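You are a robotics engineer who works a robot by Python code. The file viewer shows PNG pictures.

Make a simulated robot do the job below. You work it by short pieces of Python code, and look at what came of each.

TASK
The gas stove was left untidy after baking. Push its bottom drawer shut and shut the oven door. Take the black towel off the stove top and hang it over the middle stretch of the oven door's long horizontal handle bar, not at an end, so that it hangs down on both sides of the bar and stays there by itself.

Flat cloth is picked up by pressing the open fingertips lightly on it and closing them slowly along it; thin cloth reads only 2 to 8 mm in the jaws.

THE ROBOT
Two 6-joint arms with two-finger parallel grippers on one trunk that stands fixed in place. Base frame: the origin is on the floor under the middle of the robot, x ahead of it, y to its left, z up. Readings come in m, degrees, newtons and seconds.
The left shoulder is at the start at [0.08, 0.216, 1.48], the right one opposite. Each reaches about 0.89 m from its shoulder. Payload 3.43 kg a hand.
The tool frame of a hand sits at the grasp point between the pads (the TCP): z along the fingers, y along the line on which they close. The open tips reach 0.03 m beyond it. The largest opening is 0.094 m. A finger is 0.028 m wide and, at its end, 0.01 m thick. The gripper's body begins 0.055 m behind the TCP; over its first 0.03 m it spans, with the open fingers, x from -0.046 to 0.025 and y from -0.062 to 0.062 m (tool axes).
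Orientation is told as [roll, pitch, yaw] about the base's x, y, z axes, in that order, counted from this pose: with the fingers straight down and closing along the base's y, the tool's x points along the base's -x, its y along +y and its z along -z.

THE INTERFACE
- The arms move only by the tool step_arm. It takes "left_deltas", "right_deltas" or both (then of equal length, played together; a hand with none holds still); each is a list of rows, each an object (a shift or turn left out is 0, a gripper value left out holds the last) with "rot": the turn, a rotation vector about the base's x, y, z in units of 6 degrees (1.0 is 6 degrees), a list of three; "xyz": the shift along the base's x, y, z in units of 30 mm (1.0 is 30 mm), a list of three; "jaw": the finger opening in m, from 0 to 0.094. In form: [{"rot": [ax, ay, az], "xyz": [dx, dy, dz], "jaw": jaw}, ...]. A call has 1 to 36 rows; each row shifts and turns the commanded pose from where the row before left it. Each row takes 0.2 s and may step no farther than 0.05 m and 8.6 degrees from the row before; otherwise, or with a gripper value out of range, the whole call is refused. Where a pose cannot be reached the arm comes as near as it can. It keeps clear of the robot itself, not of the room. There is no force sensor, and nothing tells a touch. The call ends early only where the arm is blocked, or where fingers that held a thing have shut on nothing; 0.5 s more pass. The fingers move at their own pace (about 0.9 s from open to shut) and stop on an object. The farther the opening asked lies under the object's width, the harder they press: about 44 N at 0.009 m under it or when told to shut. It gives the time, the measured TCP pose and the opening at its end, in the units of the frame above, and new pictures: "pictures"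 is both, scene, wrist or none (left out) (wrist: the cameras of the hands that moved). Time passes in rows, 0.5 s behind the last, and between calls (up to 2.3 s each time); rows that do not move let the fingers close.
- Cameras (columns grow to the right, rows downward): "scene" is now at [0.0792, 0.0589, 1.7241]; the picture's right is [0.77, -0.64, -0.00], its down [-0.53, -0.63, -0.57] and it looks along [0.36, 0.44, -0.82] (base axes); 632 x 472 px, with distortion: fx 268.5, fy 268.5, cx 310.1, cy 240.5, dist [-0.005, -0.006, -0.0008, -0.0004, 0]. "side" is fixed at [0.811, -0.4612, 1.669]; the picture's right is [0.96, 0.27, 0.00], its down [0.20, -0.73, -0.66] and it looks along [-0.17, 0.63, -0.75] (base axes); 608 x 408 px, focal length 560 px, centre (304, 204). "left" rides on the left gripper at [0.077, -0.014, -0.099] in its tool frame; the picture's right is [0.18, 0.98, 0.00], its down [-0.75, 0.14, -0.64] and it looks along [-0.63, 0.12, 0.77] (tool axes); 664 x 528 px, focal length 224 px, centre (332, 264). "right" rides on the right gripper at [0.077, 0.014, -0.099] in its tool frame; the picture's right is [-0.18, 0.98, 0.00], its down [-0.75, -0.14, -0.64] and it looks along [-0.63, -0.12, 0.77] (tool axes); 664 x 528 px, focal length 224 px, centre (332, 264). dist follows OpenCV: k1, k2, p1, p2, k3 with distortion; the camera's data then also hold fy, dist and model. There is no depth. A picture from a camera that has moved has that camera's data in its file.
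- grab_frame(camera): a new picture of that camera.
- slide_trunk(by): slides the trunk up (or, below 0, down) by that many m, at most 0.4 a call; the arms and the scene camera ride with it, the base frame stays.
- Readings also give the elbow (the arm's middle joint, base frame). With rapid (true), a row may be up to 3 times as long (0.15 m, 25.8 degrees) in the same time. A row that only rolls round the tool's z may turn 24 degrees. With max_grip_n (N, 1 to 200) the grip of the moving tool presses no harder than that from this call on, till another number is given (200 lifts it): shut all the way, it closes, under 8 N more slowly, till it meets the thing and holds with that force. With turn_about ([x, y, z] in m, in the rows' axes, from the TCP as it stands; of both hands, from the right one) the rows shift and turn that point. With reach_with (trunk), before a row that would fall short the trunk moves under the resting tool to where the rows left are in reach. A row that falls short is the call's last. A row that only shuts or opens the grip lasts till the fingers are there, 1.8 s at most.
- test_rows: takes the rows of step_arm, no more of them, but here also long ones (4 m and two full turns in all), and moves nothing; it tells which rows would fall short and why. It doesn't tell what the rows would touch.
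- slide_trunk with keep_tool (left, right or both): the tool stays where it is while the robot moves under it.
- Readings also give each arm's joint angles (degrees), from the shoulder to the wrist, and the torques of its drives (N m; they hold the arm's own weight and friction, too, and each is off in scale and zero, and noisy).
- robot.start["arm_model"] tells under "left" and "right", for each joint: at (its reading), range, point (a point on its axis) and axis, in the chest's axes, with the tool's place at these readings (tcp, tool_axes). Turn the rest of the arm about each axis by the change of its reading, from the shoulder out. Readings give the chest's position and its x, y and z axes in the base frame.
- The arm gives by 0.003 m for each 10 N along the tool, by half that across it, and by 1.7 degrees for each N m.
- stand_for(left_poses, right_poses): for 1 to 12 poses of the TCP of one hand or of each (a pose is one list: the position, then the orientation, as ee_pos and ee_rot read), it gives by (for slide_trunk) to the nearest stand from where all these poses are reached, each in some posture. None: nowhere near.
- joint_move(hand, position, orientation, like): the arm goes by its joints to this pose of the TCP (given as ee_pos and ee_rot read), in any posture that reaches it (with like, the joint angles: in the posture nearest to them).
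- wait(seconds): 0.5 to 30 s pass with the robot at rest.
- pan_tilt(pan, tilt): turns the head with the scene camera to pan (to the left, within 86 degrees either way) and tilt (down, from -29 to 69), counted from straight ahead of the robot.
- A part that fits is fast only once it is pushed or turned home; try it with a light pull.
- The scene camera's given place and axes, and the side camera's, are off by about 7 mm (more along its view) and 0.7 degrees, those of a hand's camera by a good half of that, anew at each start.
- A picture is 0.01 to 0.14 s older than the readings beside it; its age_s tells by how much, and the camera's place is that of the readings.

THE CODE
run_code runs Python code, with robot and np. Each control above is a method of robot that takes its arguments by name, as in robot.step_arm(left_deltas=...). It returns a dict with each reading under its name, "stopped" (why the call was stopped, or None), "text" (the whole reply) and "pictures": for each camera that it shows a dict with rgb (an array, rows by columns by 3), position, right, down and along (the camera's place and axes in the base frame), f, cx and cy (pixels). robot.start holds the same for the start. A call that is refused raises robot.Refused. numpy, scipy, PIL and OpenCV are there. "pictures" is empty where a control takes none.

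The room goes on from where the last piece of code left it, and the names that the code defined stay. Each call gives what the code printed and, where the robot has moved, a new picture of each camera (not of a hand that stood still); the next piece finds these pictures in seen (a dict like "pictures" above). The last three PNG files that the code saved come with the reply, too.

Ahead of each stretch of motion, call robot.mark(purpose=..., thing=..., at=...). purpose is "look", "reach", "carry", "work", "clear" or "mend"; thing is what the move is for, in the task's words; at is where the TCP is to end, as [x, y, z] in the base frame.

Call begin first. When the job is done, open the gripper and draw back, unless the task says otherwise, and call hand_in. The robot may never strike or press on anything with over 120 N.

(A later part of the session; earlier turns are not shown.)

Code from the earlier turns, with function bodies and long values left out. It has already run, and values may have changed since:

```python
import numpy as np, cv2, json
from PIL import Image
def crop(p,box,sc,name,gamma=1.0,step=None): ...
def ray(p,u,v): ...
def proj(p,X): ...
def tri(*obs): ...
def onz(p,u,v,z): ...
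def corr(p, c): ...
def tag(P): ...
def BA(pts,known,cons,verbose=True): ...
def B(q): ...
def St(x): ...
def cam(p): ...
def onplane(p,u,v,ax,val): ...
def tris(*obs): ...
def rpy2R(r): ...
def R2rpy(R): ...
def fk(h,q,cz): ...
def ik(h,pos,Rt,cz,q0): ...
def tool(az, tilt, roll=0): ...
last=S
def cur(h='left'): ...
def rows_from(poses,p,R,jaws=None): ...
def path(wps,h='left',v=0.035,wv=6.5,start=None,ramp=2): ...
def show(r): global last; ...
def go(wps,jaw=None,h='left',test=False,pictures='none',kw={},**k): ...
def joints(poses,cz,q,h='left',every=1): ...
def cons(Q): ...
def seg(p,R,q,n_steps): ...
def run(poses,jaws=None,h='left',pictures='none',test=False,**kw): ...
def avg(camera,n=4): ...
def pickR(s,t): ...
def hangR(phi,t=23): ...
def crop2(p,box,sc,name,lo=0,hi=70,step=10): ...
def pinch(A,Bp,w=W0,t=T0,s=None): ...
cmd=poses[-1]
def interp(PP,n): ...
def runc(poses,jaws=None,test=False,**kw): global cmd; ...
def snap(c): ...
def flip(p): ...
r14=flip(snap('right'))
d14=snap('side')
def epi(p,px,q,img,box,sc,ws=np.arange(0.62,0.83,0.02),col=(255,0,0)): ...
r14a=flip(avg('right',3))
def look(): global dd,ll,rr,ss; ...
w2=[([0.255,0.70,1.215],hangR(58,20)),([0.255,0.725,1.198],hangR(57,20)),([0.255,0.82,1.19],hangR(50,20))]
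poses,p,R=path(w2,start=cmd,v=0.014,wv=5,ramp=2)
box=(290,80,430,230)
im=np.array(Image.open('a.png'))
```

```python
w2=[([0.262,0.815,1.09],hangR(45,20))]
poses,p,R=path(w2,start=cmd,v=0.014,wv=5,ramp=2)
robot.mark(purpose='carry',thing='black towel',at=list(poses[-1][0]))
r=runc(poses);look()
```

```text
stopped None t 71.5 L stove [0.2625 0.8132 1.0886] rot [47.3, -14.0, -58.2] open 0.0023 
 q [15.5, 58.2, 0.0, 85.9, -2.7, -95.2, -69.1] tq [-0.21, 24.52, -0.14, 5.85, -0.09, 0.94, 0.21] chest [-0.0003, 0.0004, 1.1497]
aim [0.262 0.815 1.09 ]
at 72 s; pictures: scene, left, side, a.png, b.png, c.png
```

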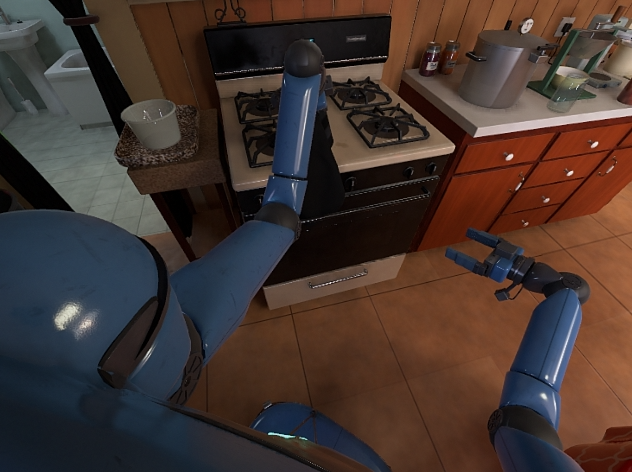

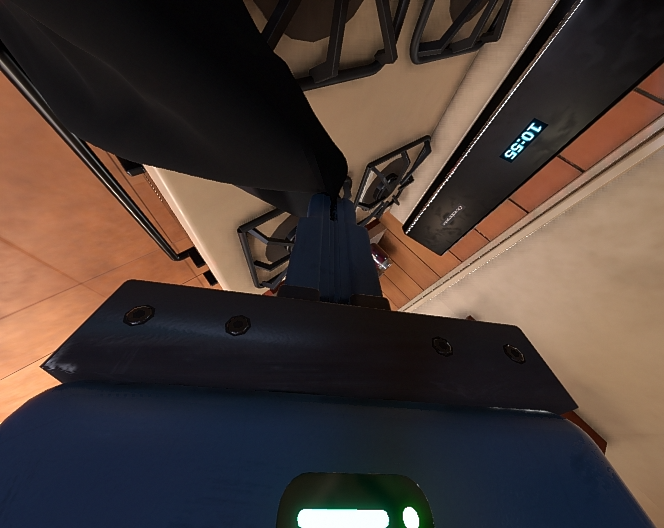

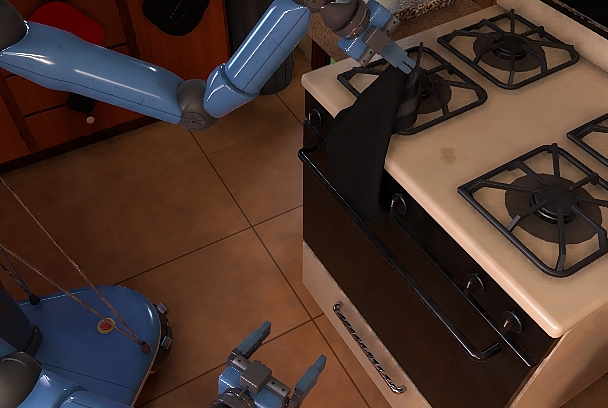

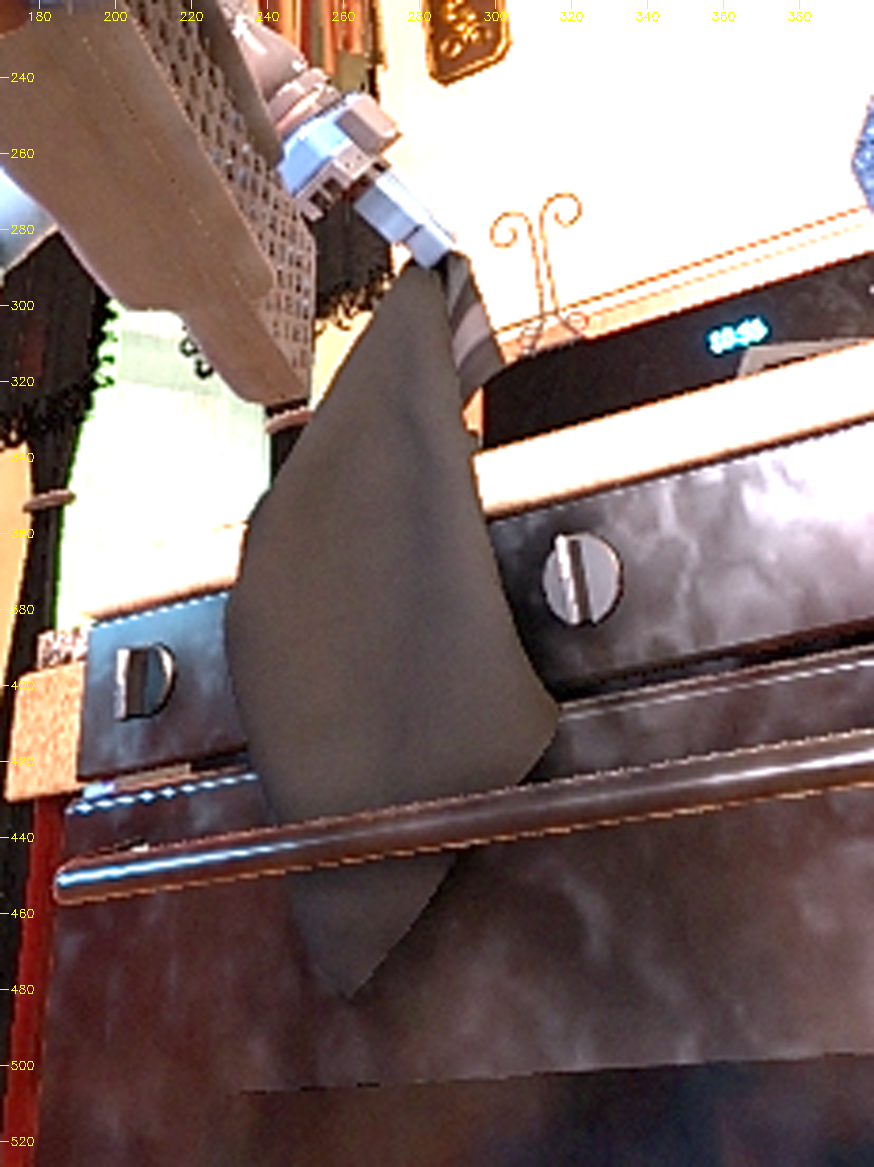

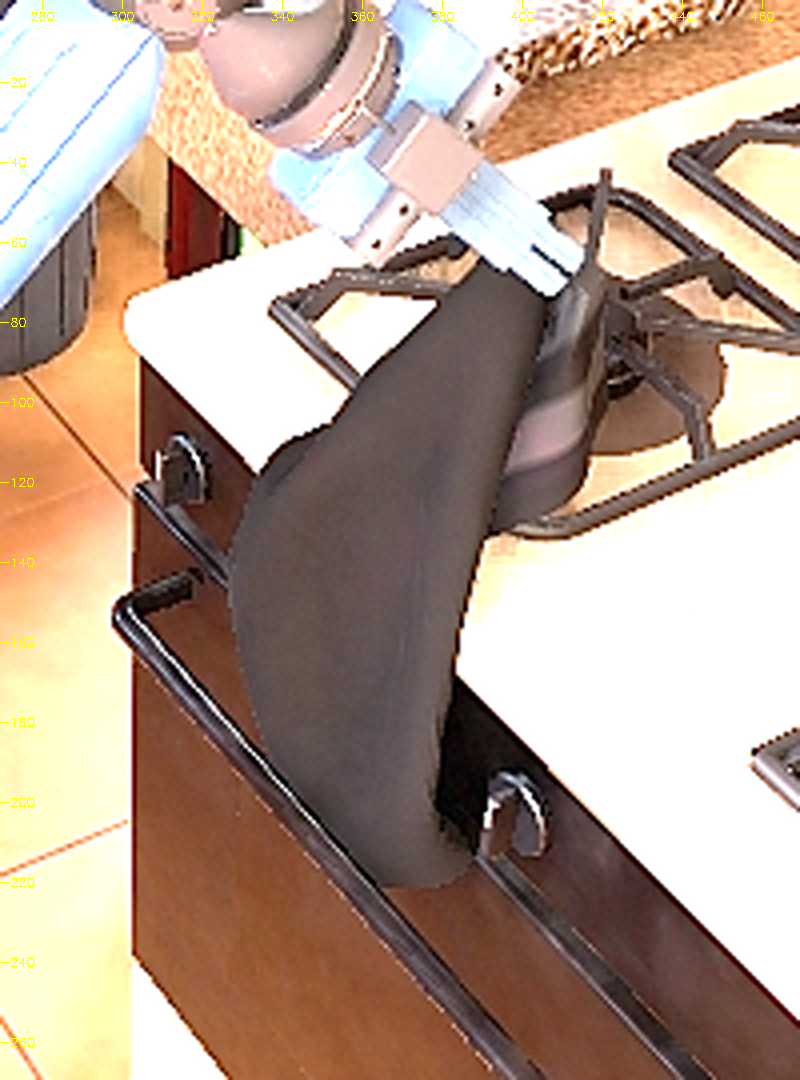

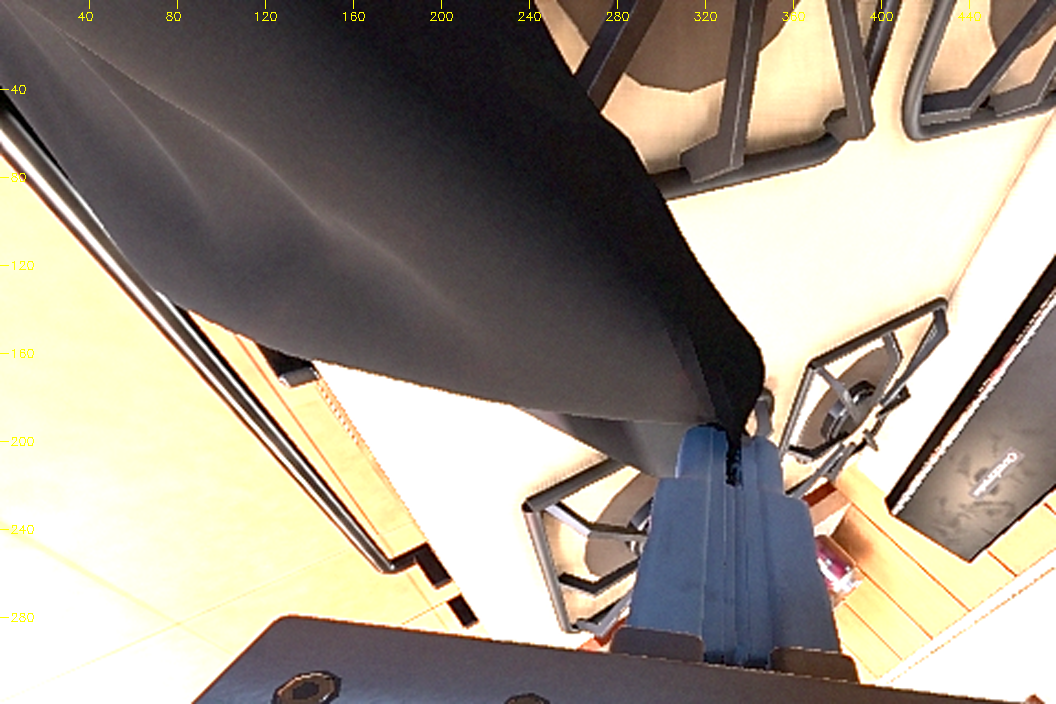

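```python
w2=[([0.272,0.795,1.045],hangR(45,20)),([0.29,0.755,1.0],hangR(45,20))]
poses,p,R=path(w2,start=cmd,v=0.014,wv=5,ramp=2)
robot.mark(purpose='carry',thing='black towel',at=list(poses[-1][0]))
r=runc(poses);look()
```

```text
stopped None t 74.4 L stove [0.2905 0.7556 1.0002] rot [47.2, -14.0, -58.2] open 0.0023 
 q [9.2, 44.2, 0.0, 96.1, -7.4, -91.9, -65.0] tq [0.56, 21.59, 0.09, 6.66, -0.02, 0.91, 0.1] chest [-0.0003, 0.0004, 1.1497]
aim [0.29  0.755 1.   ]
at 75 s; pictures: scene, left, side, a.png, b.png, c.png
```

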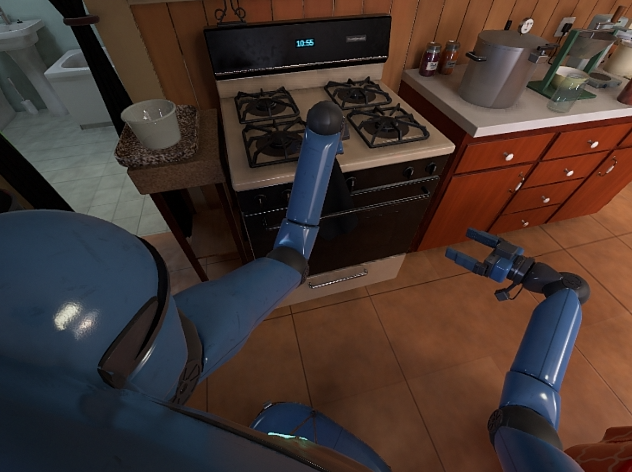

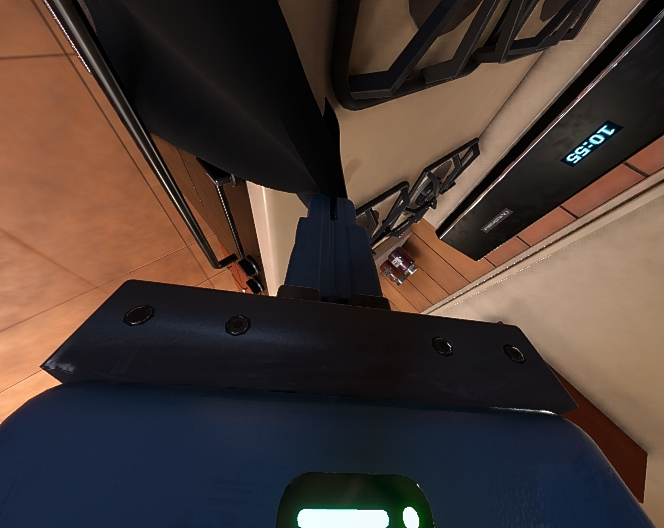

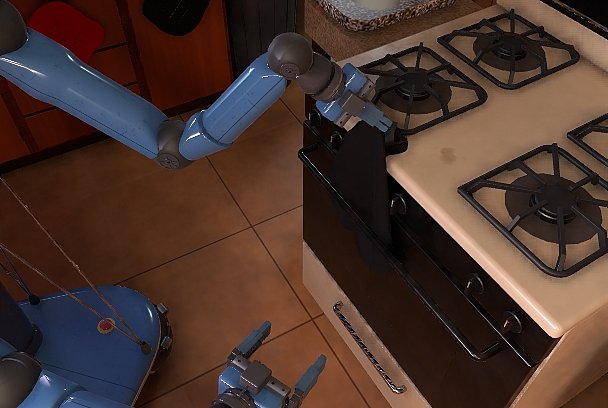

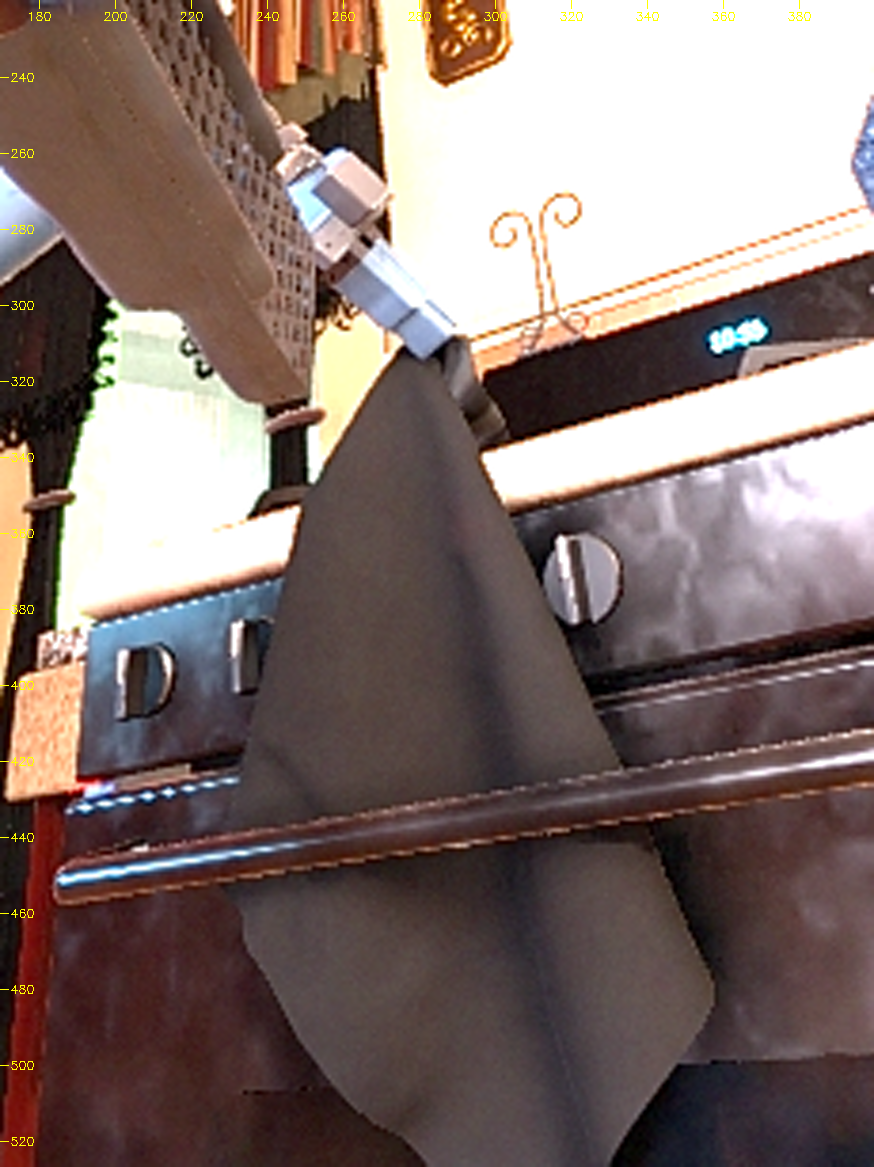

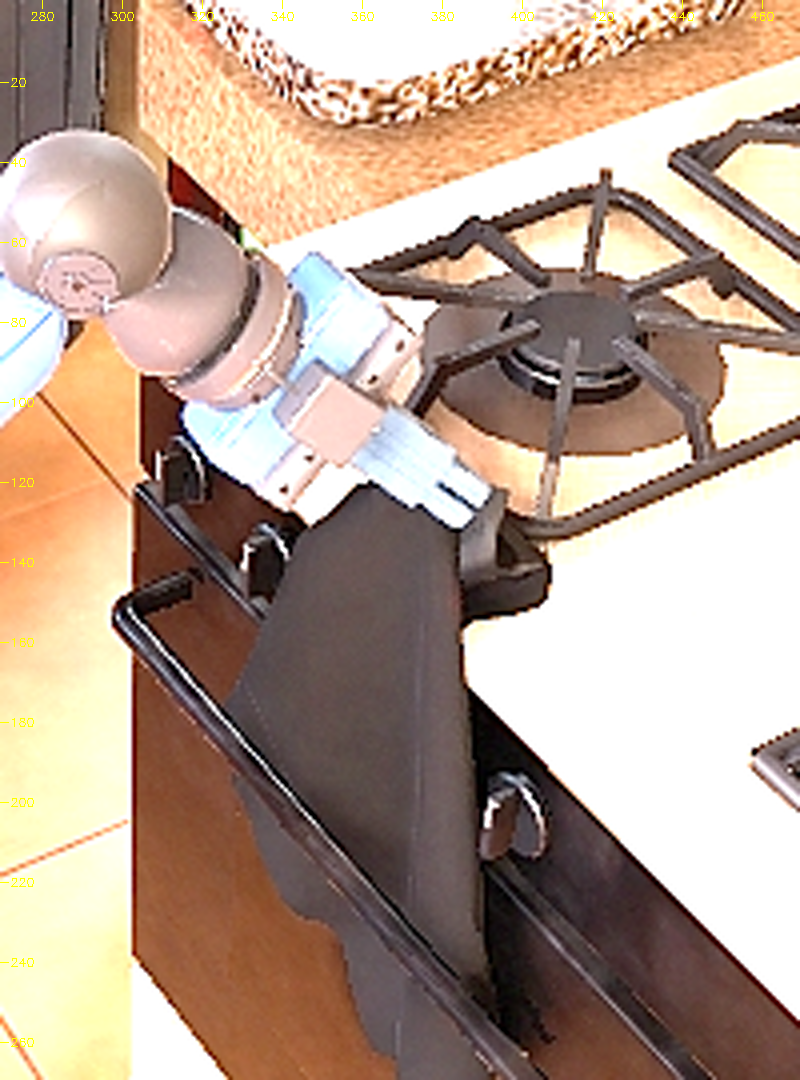

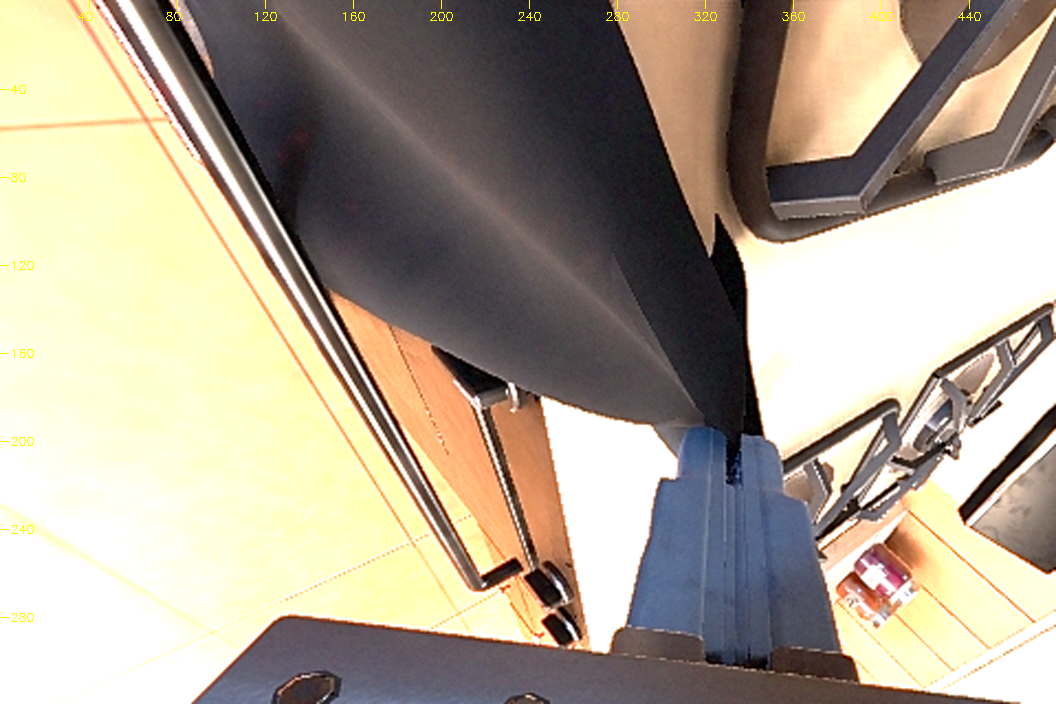

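```python
print(onplane(rr,232,440,1,0.745),onplane(rr,336,428,1,0.75))
w2=[([0.297,0.70,0.995],hangR(45,20)),([0.335,0.668,0.988],hangR(45,20)),([0.39,0.66,0.98],hangR(45,20))]
poses,p,R=path(w2,start=cmd,v=0.016,wv=5,ramp=2)
robot.mark(purpose='carry',thing='black towel',at=list(poses[-1][0]))
r=runc(poses)
def look():
    global rr,dd,ss,ll
    rr=flip(avg('right',2));dd=avg('side',2);ss=snap('scene');ll=snap('left')
    crop2(rr,(170,260,470,527),3.6,'a.png',0,70,20)
    crop2(dd,(260,100,490,370),4,'b.png',0,70,20)
    crop2(ll,(0,0,560,320),2,'c.png',0,90,40)
look()
```

```text
[0.1694 0.745  0.742 ] [0.395 0.75  0.735]
stopped None t 77.6 L stove [0.3897 0.6602 0.9797] rot [47.3, -14.0, -58.2] open 0.0023 
 q [-6.2, 42.3, 0.0, 95.1, -18.8, -91.3, -54.5] tq [0.62, 21.22, 0.02, 6.77, -0.16, 0.8, 0.08] chest [-0.0004, 0.0004, 1.1497]
aim [0.39 0.66 0.98]
at 78 s; pictures: scene, left, side, a.png, b.png, c.png
```

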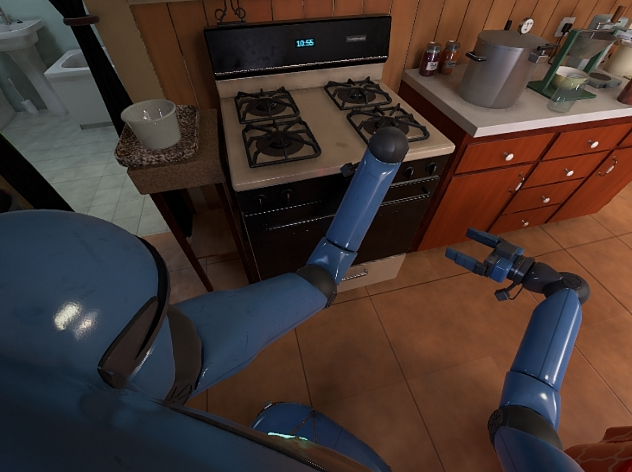

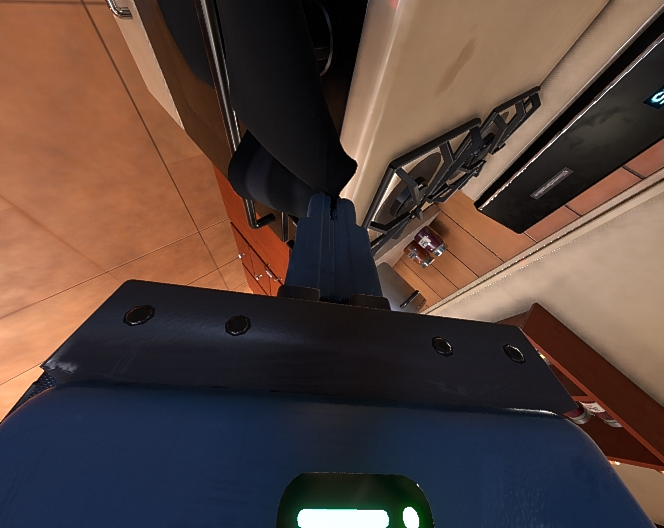

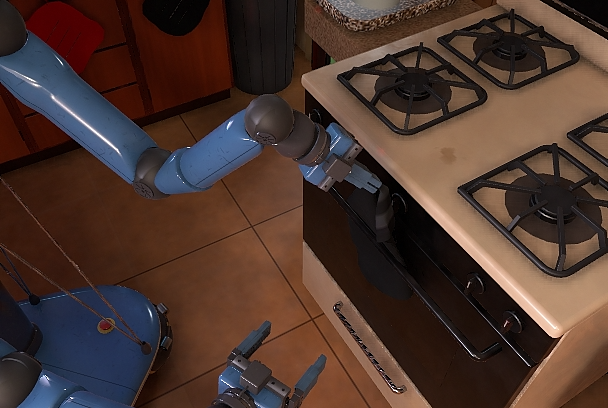

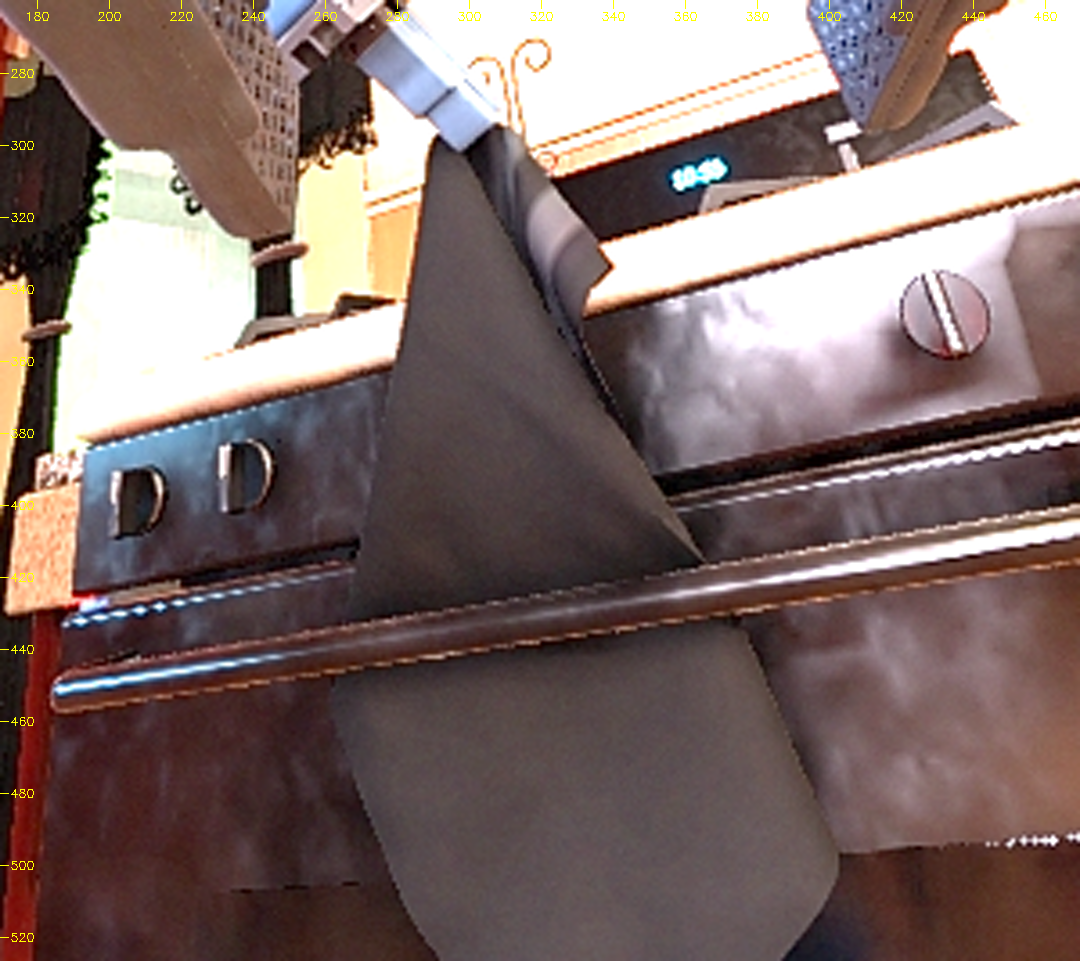

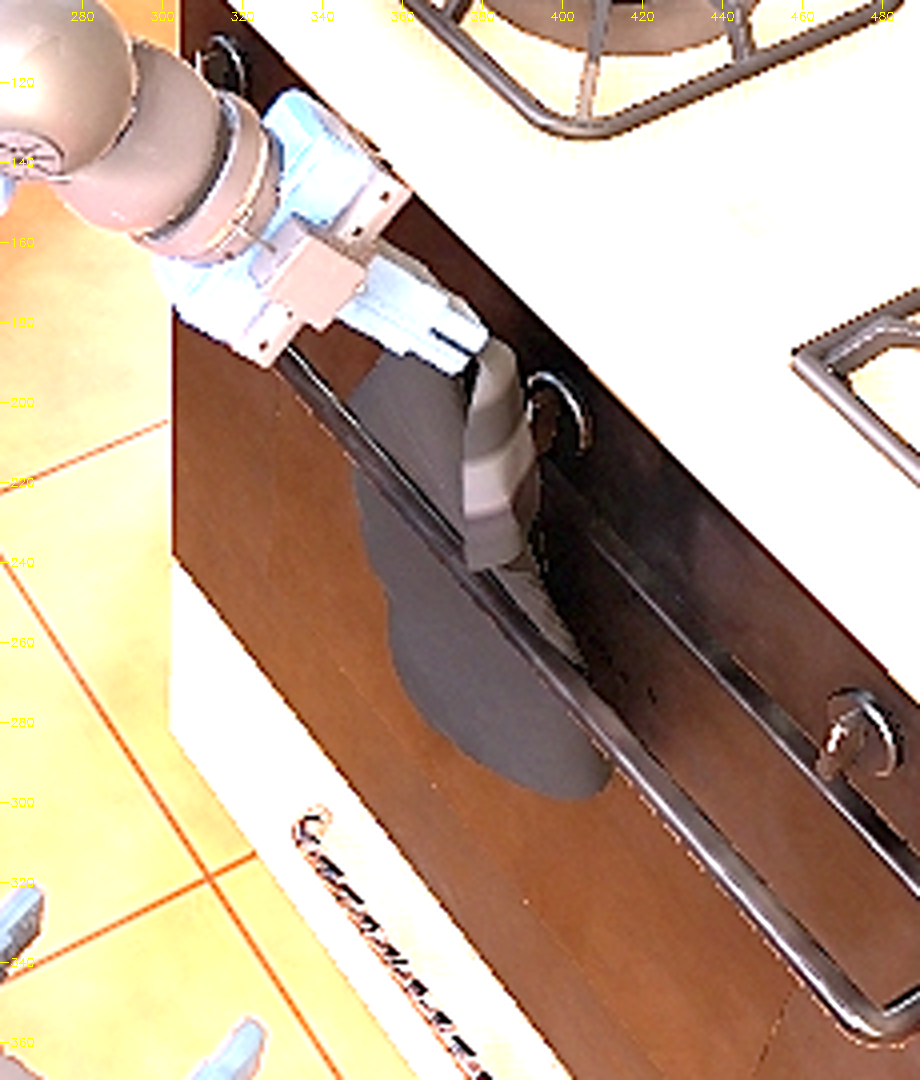

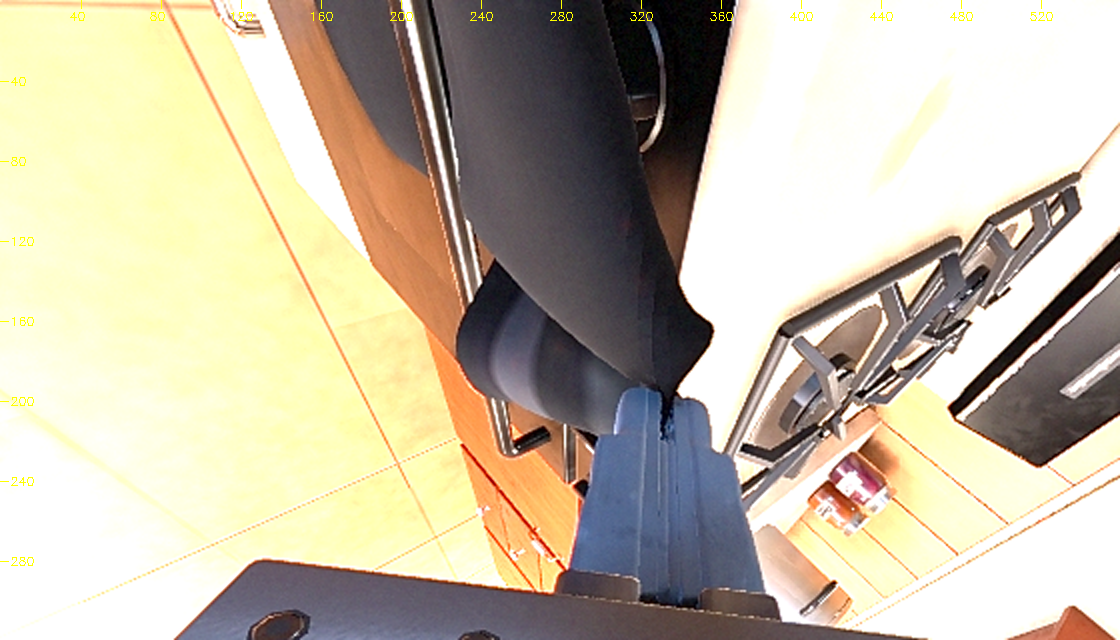

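```python
print(onplane(rr,265,440,1,0.745),onplane(rr,370,424,1,0.748))
print('hem',onplane(rr,402,502,1,0.755),onplane(dd,405,299,1,0.75),onplane(dd,360,270,1,0.75))
barc=np.array([0.7315,0.734])
def arcpose(a,rad,u,phi,t=20):
    R=hangR(phi,t);a=np.radians(a)
    pin=np.array([u,barc[0]-rad*np.sin(a),barc[1]+rad*np.cos(a)])
    return list(pin-0.028*St(R[:,2])),R
pin=St(cmd[0]+0.028*cmd[1][:,2]);print(pin,np.linalg.norm(pin[1:]-barc))
w2=[arcpose(35,0.232,0.40,47),arcpose(60,0.228,0.395,50),arcpose(85,0.223,0.39,54),arcpose(110,0.218,0.385,58),arcpose(130,0.214,0.38,62),arcpose(148,0.21,0.38,65)]
poses,p,R=path(w2,start=cmd,v=0.022,wv=5,ramp=2);runc(poses,test=True);q=joints(poses,1.149,last['left_joint angles'],every=3)
```

```text
[0.2489 0.745  0.7339] [0.4575 0.748  0.7337]
hem [0.4773 0.755  0.6347] [0.4685 0.75   0.6216] [0.3114 0.75   0.5359]
[0.3996 0.6786 0.9614] 0.23346602932348012
27 every row is in reach
0 [0.39  0.653 0.978] [ -7.  42.   0.  96. -19. -92. -54.] 0.0 elb [0.13 0.37 0.9 ] wr [0.32 0.52 1.11]
3 [0.39  0.6   0.955] [-12.  36.   0. 103. -24. -93. -51.] 0.0 elb [0.12 0.34 0.88] wr [0.32 0.46 1.09]
6 [0.389 0.551 0.917] [-18.  28.   0. 107. -29. -91. -47.] 0.0 elb [0.09 0.3  0.85] wr [0.32 0.41 1.05]
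9 [0.385 0.514 0.865] [-23.  20.   0. 108. -34. -85. -41.] 0.0 elb [0.06 0.27 0.82] wr [0.32 0.37 0.99]
12 [0.382 0.493 0.804] [-26.  14.   0. 104. -39. -77. -33.] 0.0 elb [0.03 0.25 0.81] wr [0.31 0.34 0.92]
15 [0.379 0.49  0.741] [-27.  10.   0.  96. -44. -68. -25.] 0.0 elb [0.01 0.24 0.8 ] wr [0.31 0.33 0.85]
18 [0.376 0.503 0.678] [-25.  10.   0.  84. -50. -57. -15.] 0.0 elb [0.   0.24 0.8 ] wr [0.31 0.34 0.78]
21 [0.371 0.533 0.623] [-22.  12.   0.  69. -61. -47.  -3.] 0.0 elb [0.01 0.25 0.8 ] wr [0.3  0.36 0.72]
24 [0.37  0.578 0.579] [-17.  20.   0.  47. -79. -38.  16.] 0.0 elb [0.05 0.28 0.82] wr [0.3  0.4  0.66]
26 [0.37  0.596 0.567] [-15.  24.   0.  37. -89. -36.  27.] 0.0 elb [0.07 0.3  0.83] wr [0.3  0.42 0.65]
at 80 s; pictures: scene, side
```

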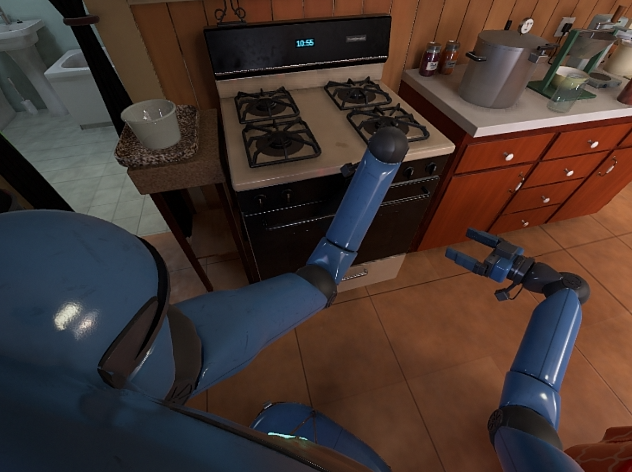

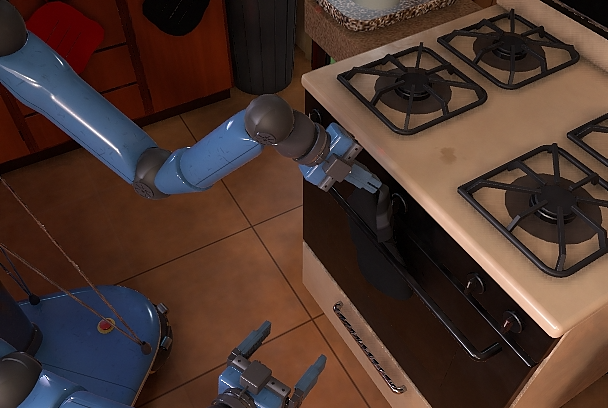

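```python
robot.mark(purpose='carry',thing='black towel',at=list(poses[-1][0]))
r=runc(poses)
def look():
    global rr,dd,ss,ll
    rr=flip(avg('right',2));dd=avg('side',2);ss=avg('scene',2);ll=snap('left')
    crop2(rr,(150,300,470,527),3.4,'a.png',0,70,20)
    crop2(dd,(260,130,490,380),4,'b.png',0,70,20)
    crop2(ss,(240,160,440,330),5,'c.png',0,70,20)
look()
```

```text
stopped None t 85.4 L stove [0.3707 0.5965 0.565 ] rot [66.4, -8.4, -62.2] open 0.0023 
 q [-15.0, 24.2, 0.0, 36.9, -89.7, -35.5, 26.7] tq [0.55, 16.24, 0.03, 7.15, -0.56, -0.35, 0.09] chest [-0.0004, 0.0004, 1.1497]
aim [0.3704 0.5964 0.567 ]
at 86 s; pictures: scene, left, side, a.png, b.png, c.png
```

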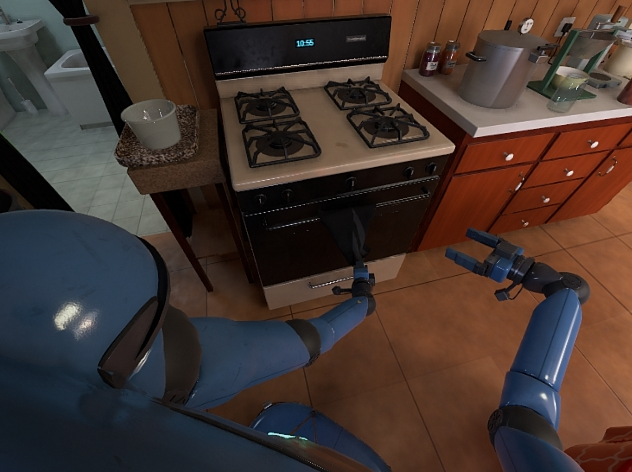

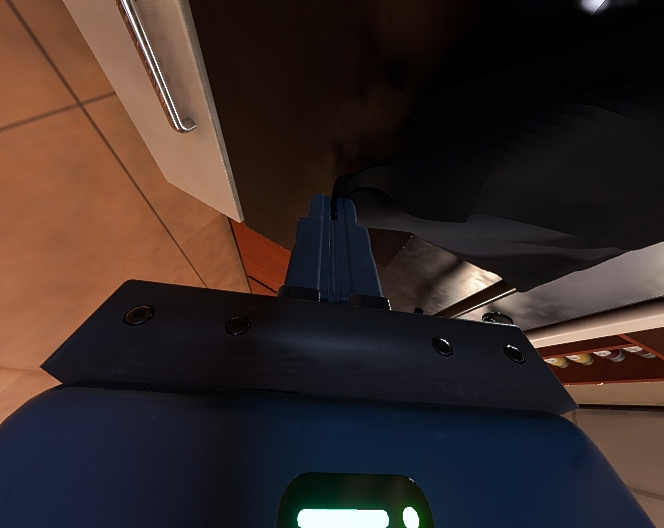

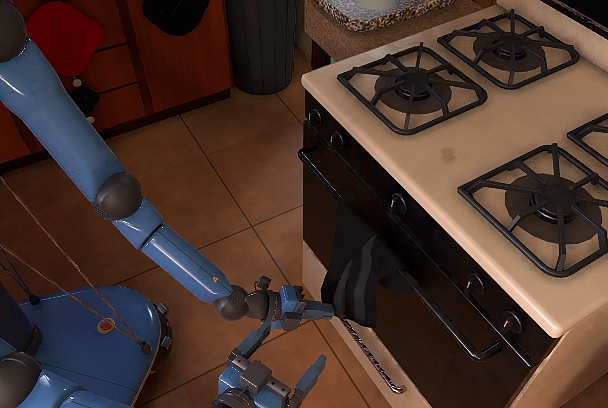

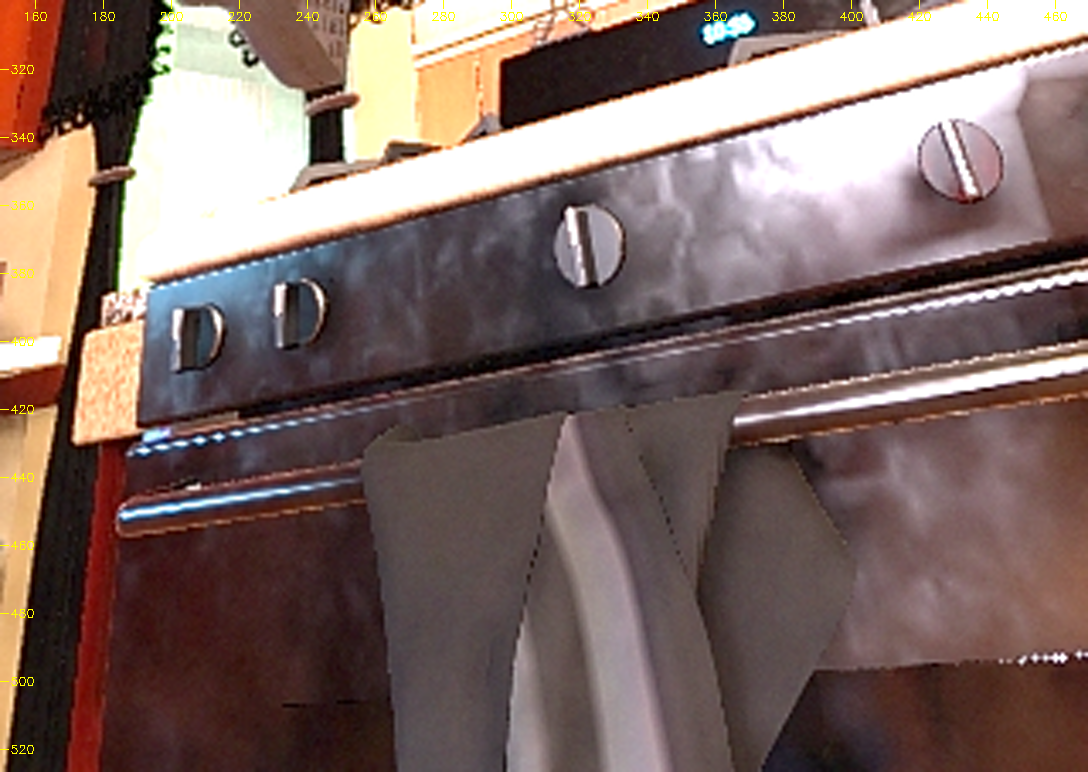

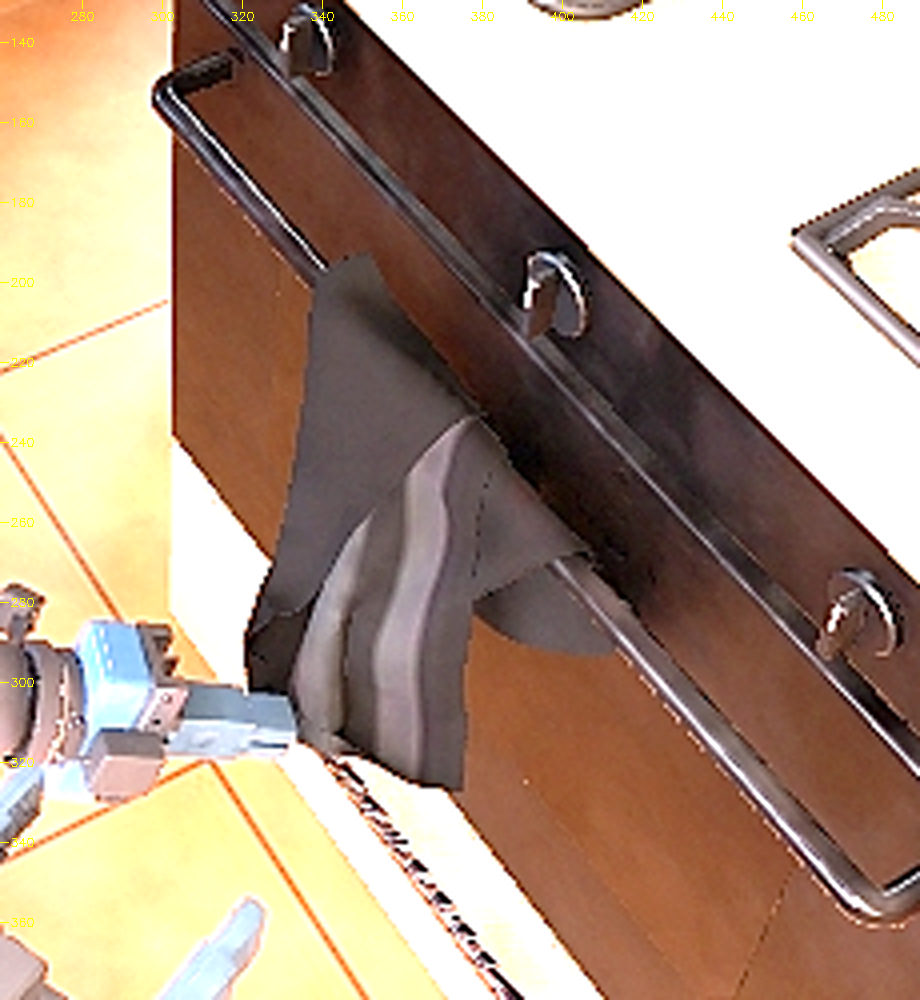

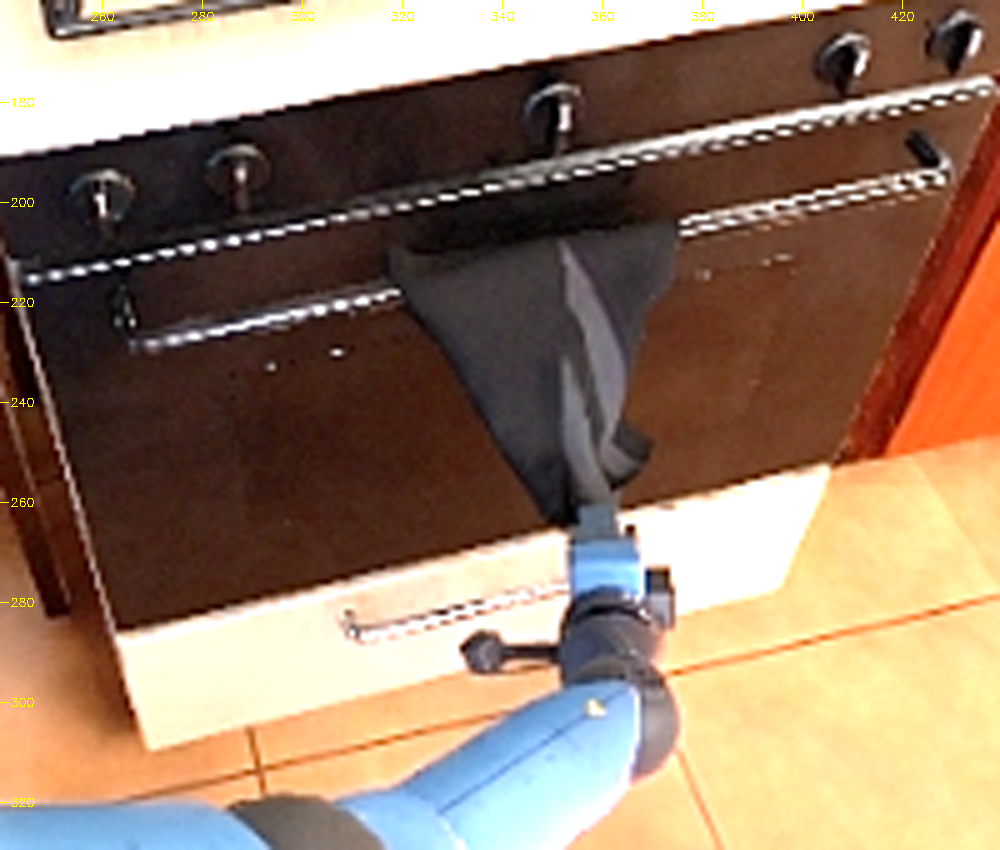

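```python
w2=[([0.33,0.53,0.575],hangR(65,20)),([0.22,0.47,0.63],hangR(62,20))]
poses,p,R=path(w2,start=cmd,v=0.03,ramp=2)
poses=[cmd]+poses;jw=[0.04]+[None]*2+[0.08]*(len(poses)-3)
runc(poses,jw,test=True)
robot.mark(purpose='clear',thing='black towel',at=list(poses[-1][0]))
r=runc(poses,jw);look()
```

```text
11 every row is in reach
stopped None t 89.3 L stove [0.2195 0.4694 0.632 ] rot [63.9, -9.0, -61.9] open 0.0799 
 q [-23.3, -15.0, 0.0, 99.0, -60.9, -49.0, -5.4] tq [0.13, 5.42, -0.17, 7.52, -0.84, 0.21, 0.17] chest [-0.0006, 0.0004, 1.1497]
aim [0.22 0.47 0.63]
at 90 s; pictures: scene, left, side, a.png, b.png, c.png
```

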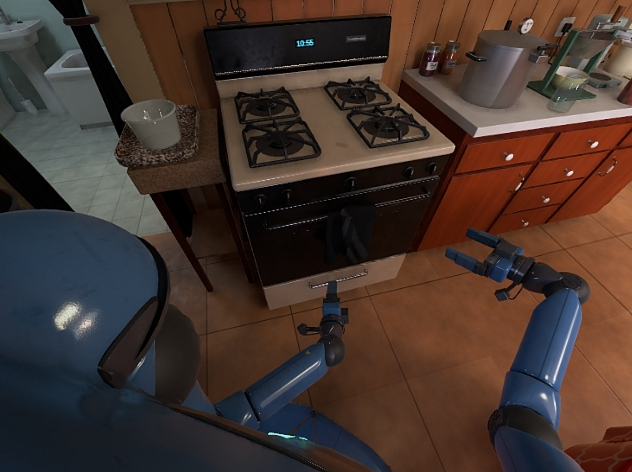

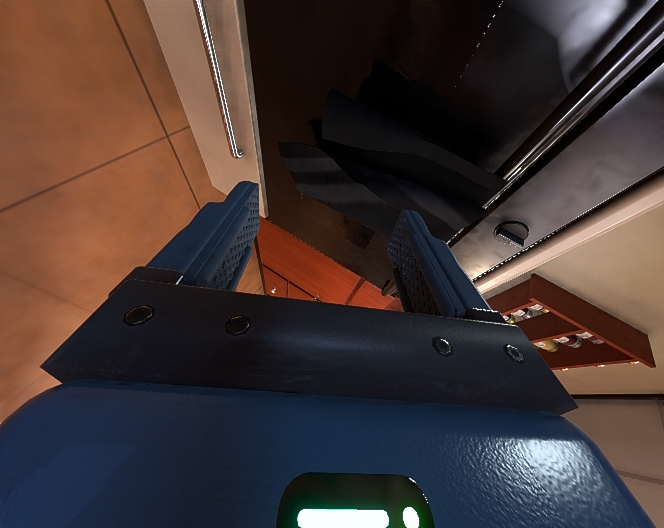

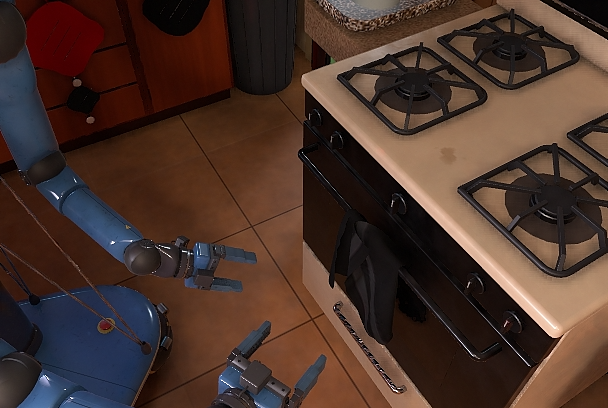

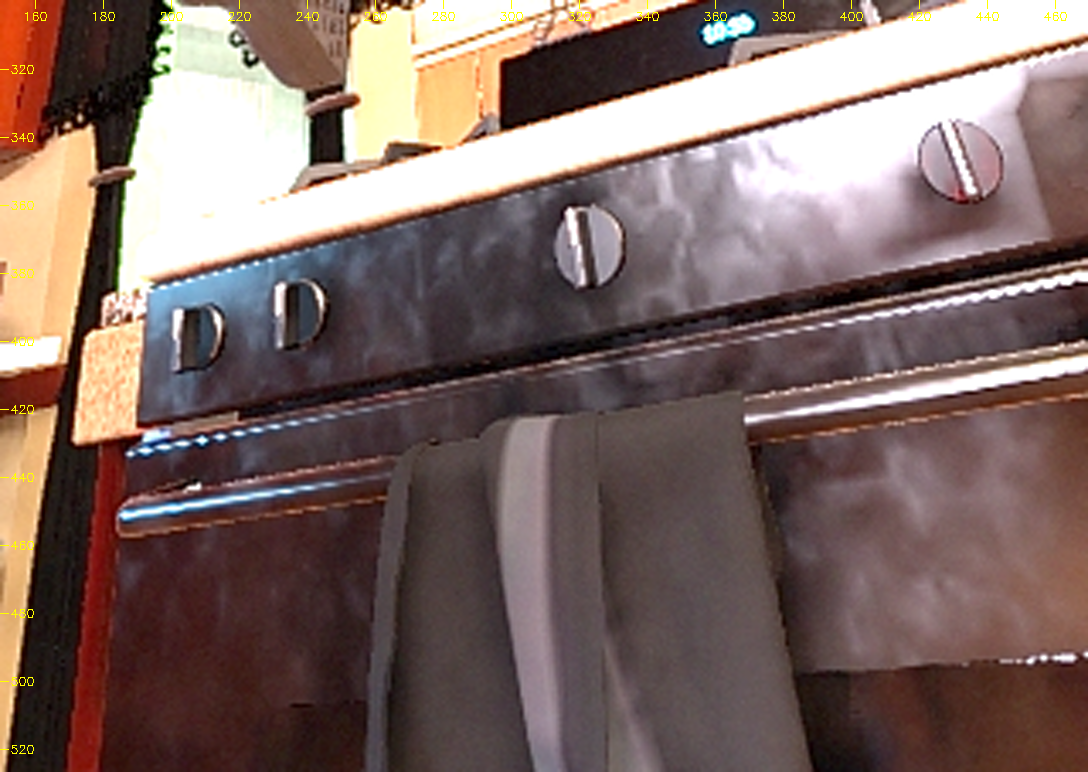

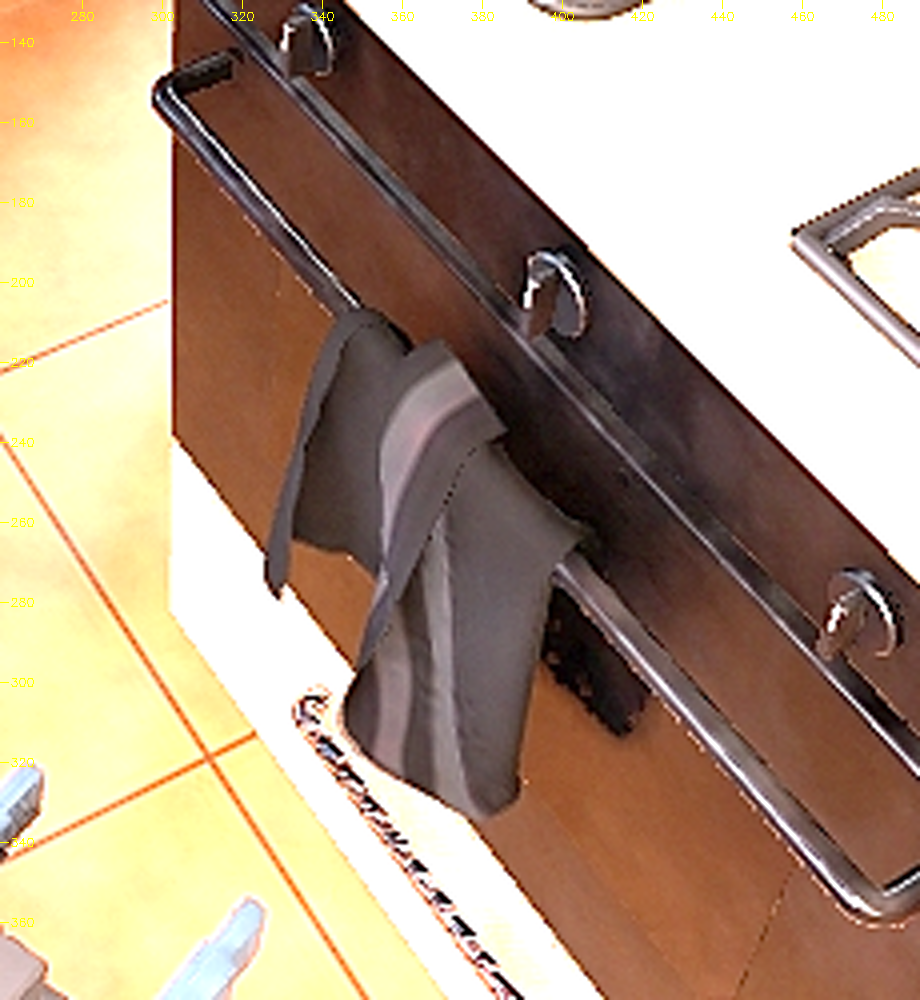

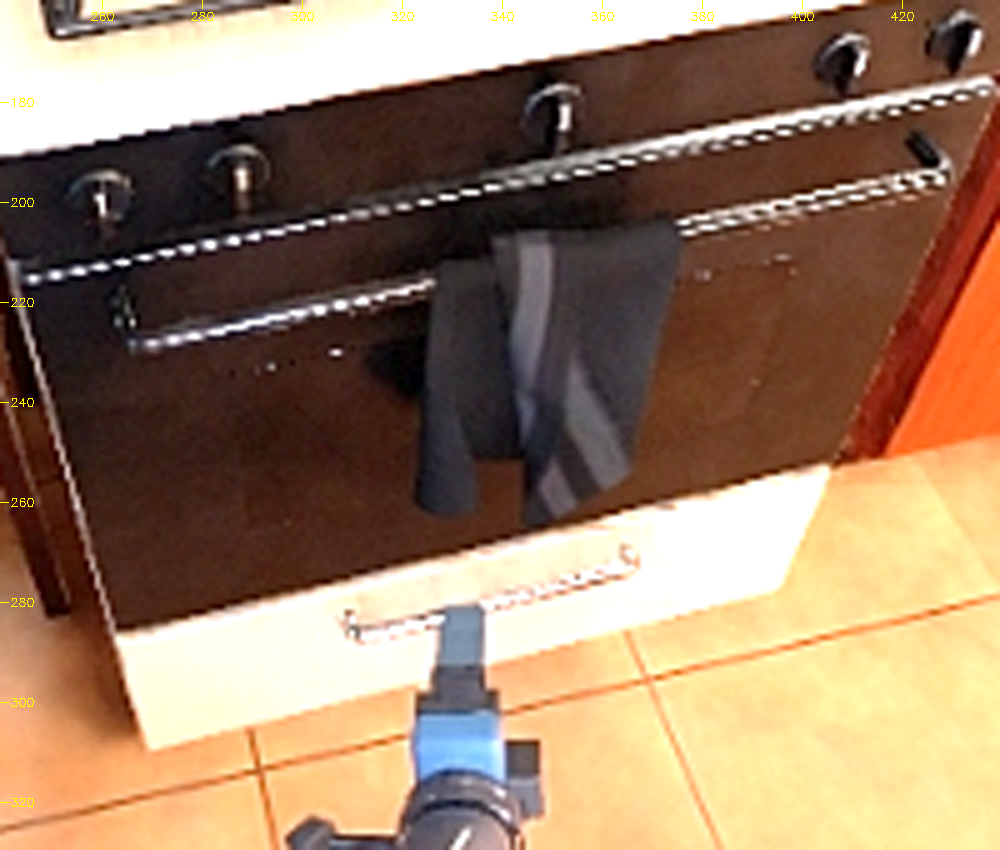

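```python
dA,sA,lA=dd,ss,ll
r=robot.wait(seconds=4);show(r)
lB=avg('left',6);dB=avg('side',3);sB=avg('scene',3)
crop2(lB,(250,30,560,270),3.6,'a.png',0,40,20)
crop2(dB,(300,180,450,350),6,'b.png',0,60,10)
crop2(sB,(300,185,400,275),10,'c.png',0,50,10)
```

```text
stopped None t 95.0 L stove [0.2193 0.4693 0.6318] rot [64.0, -9.0, -61.9] open 0.0799 
 q [-23.3, -15.0, 0.0, 98.9, -61.0, -49.0, -5.2] tq [0.33, 5.2, -0.03, 8.02, -0.79, 0.25, 0.13] chest [-0.0006, 0.0004, 1.1497]
at 95 s; pictures: scene, side, a.png, b.png, c.png
```

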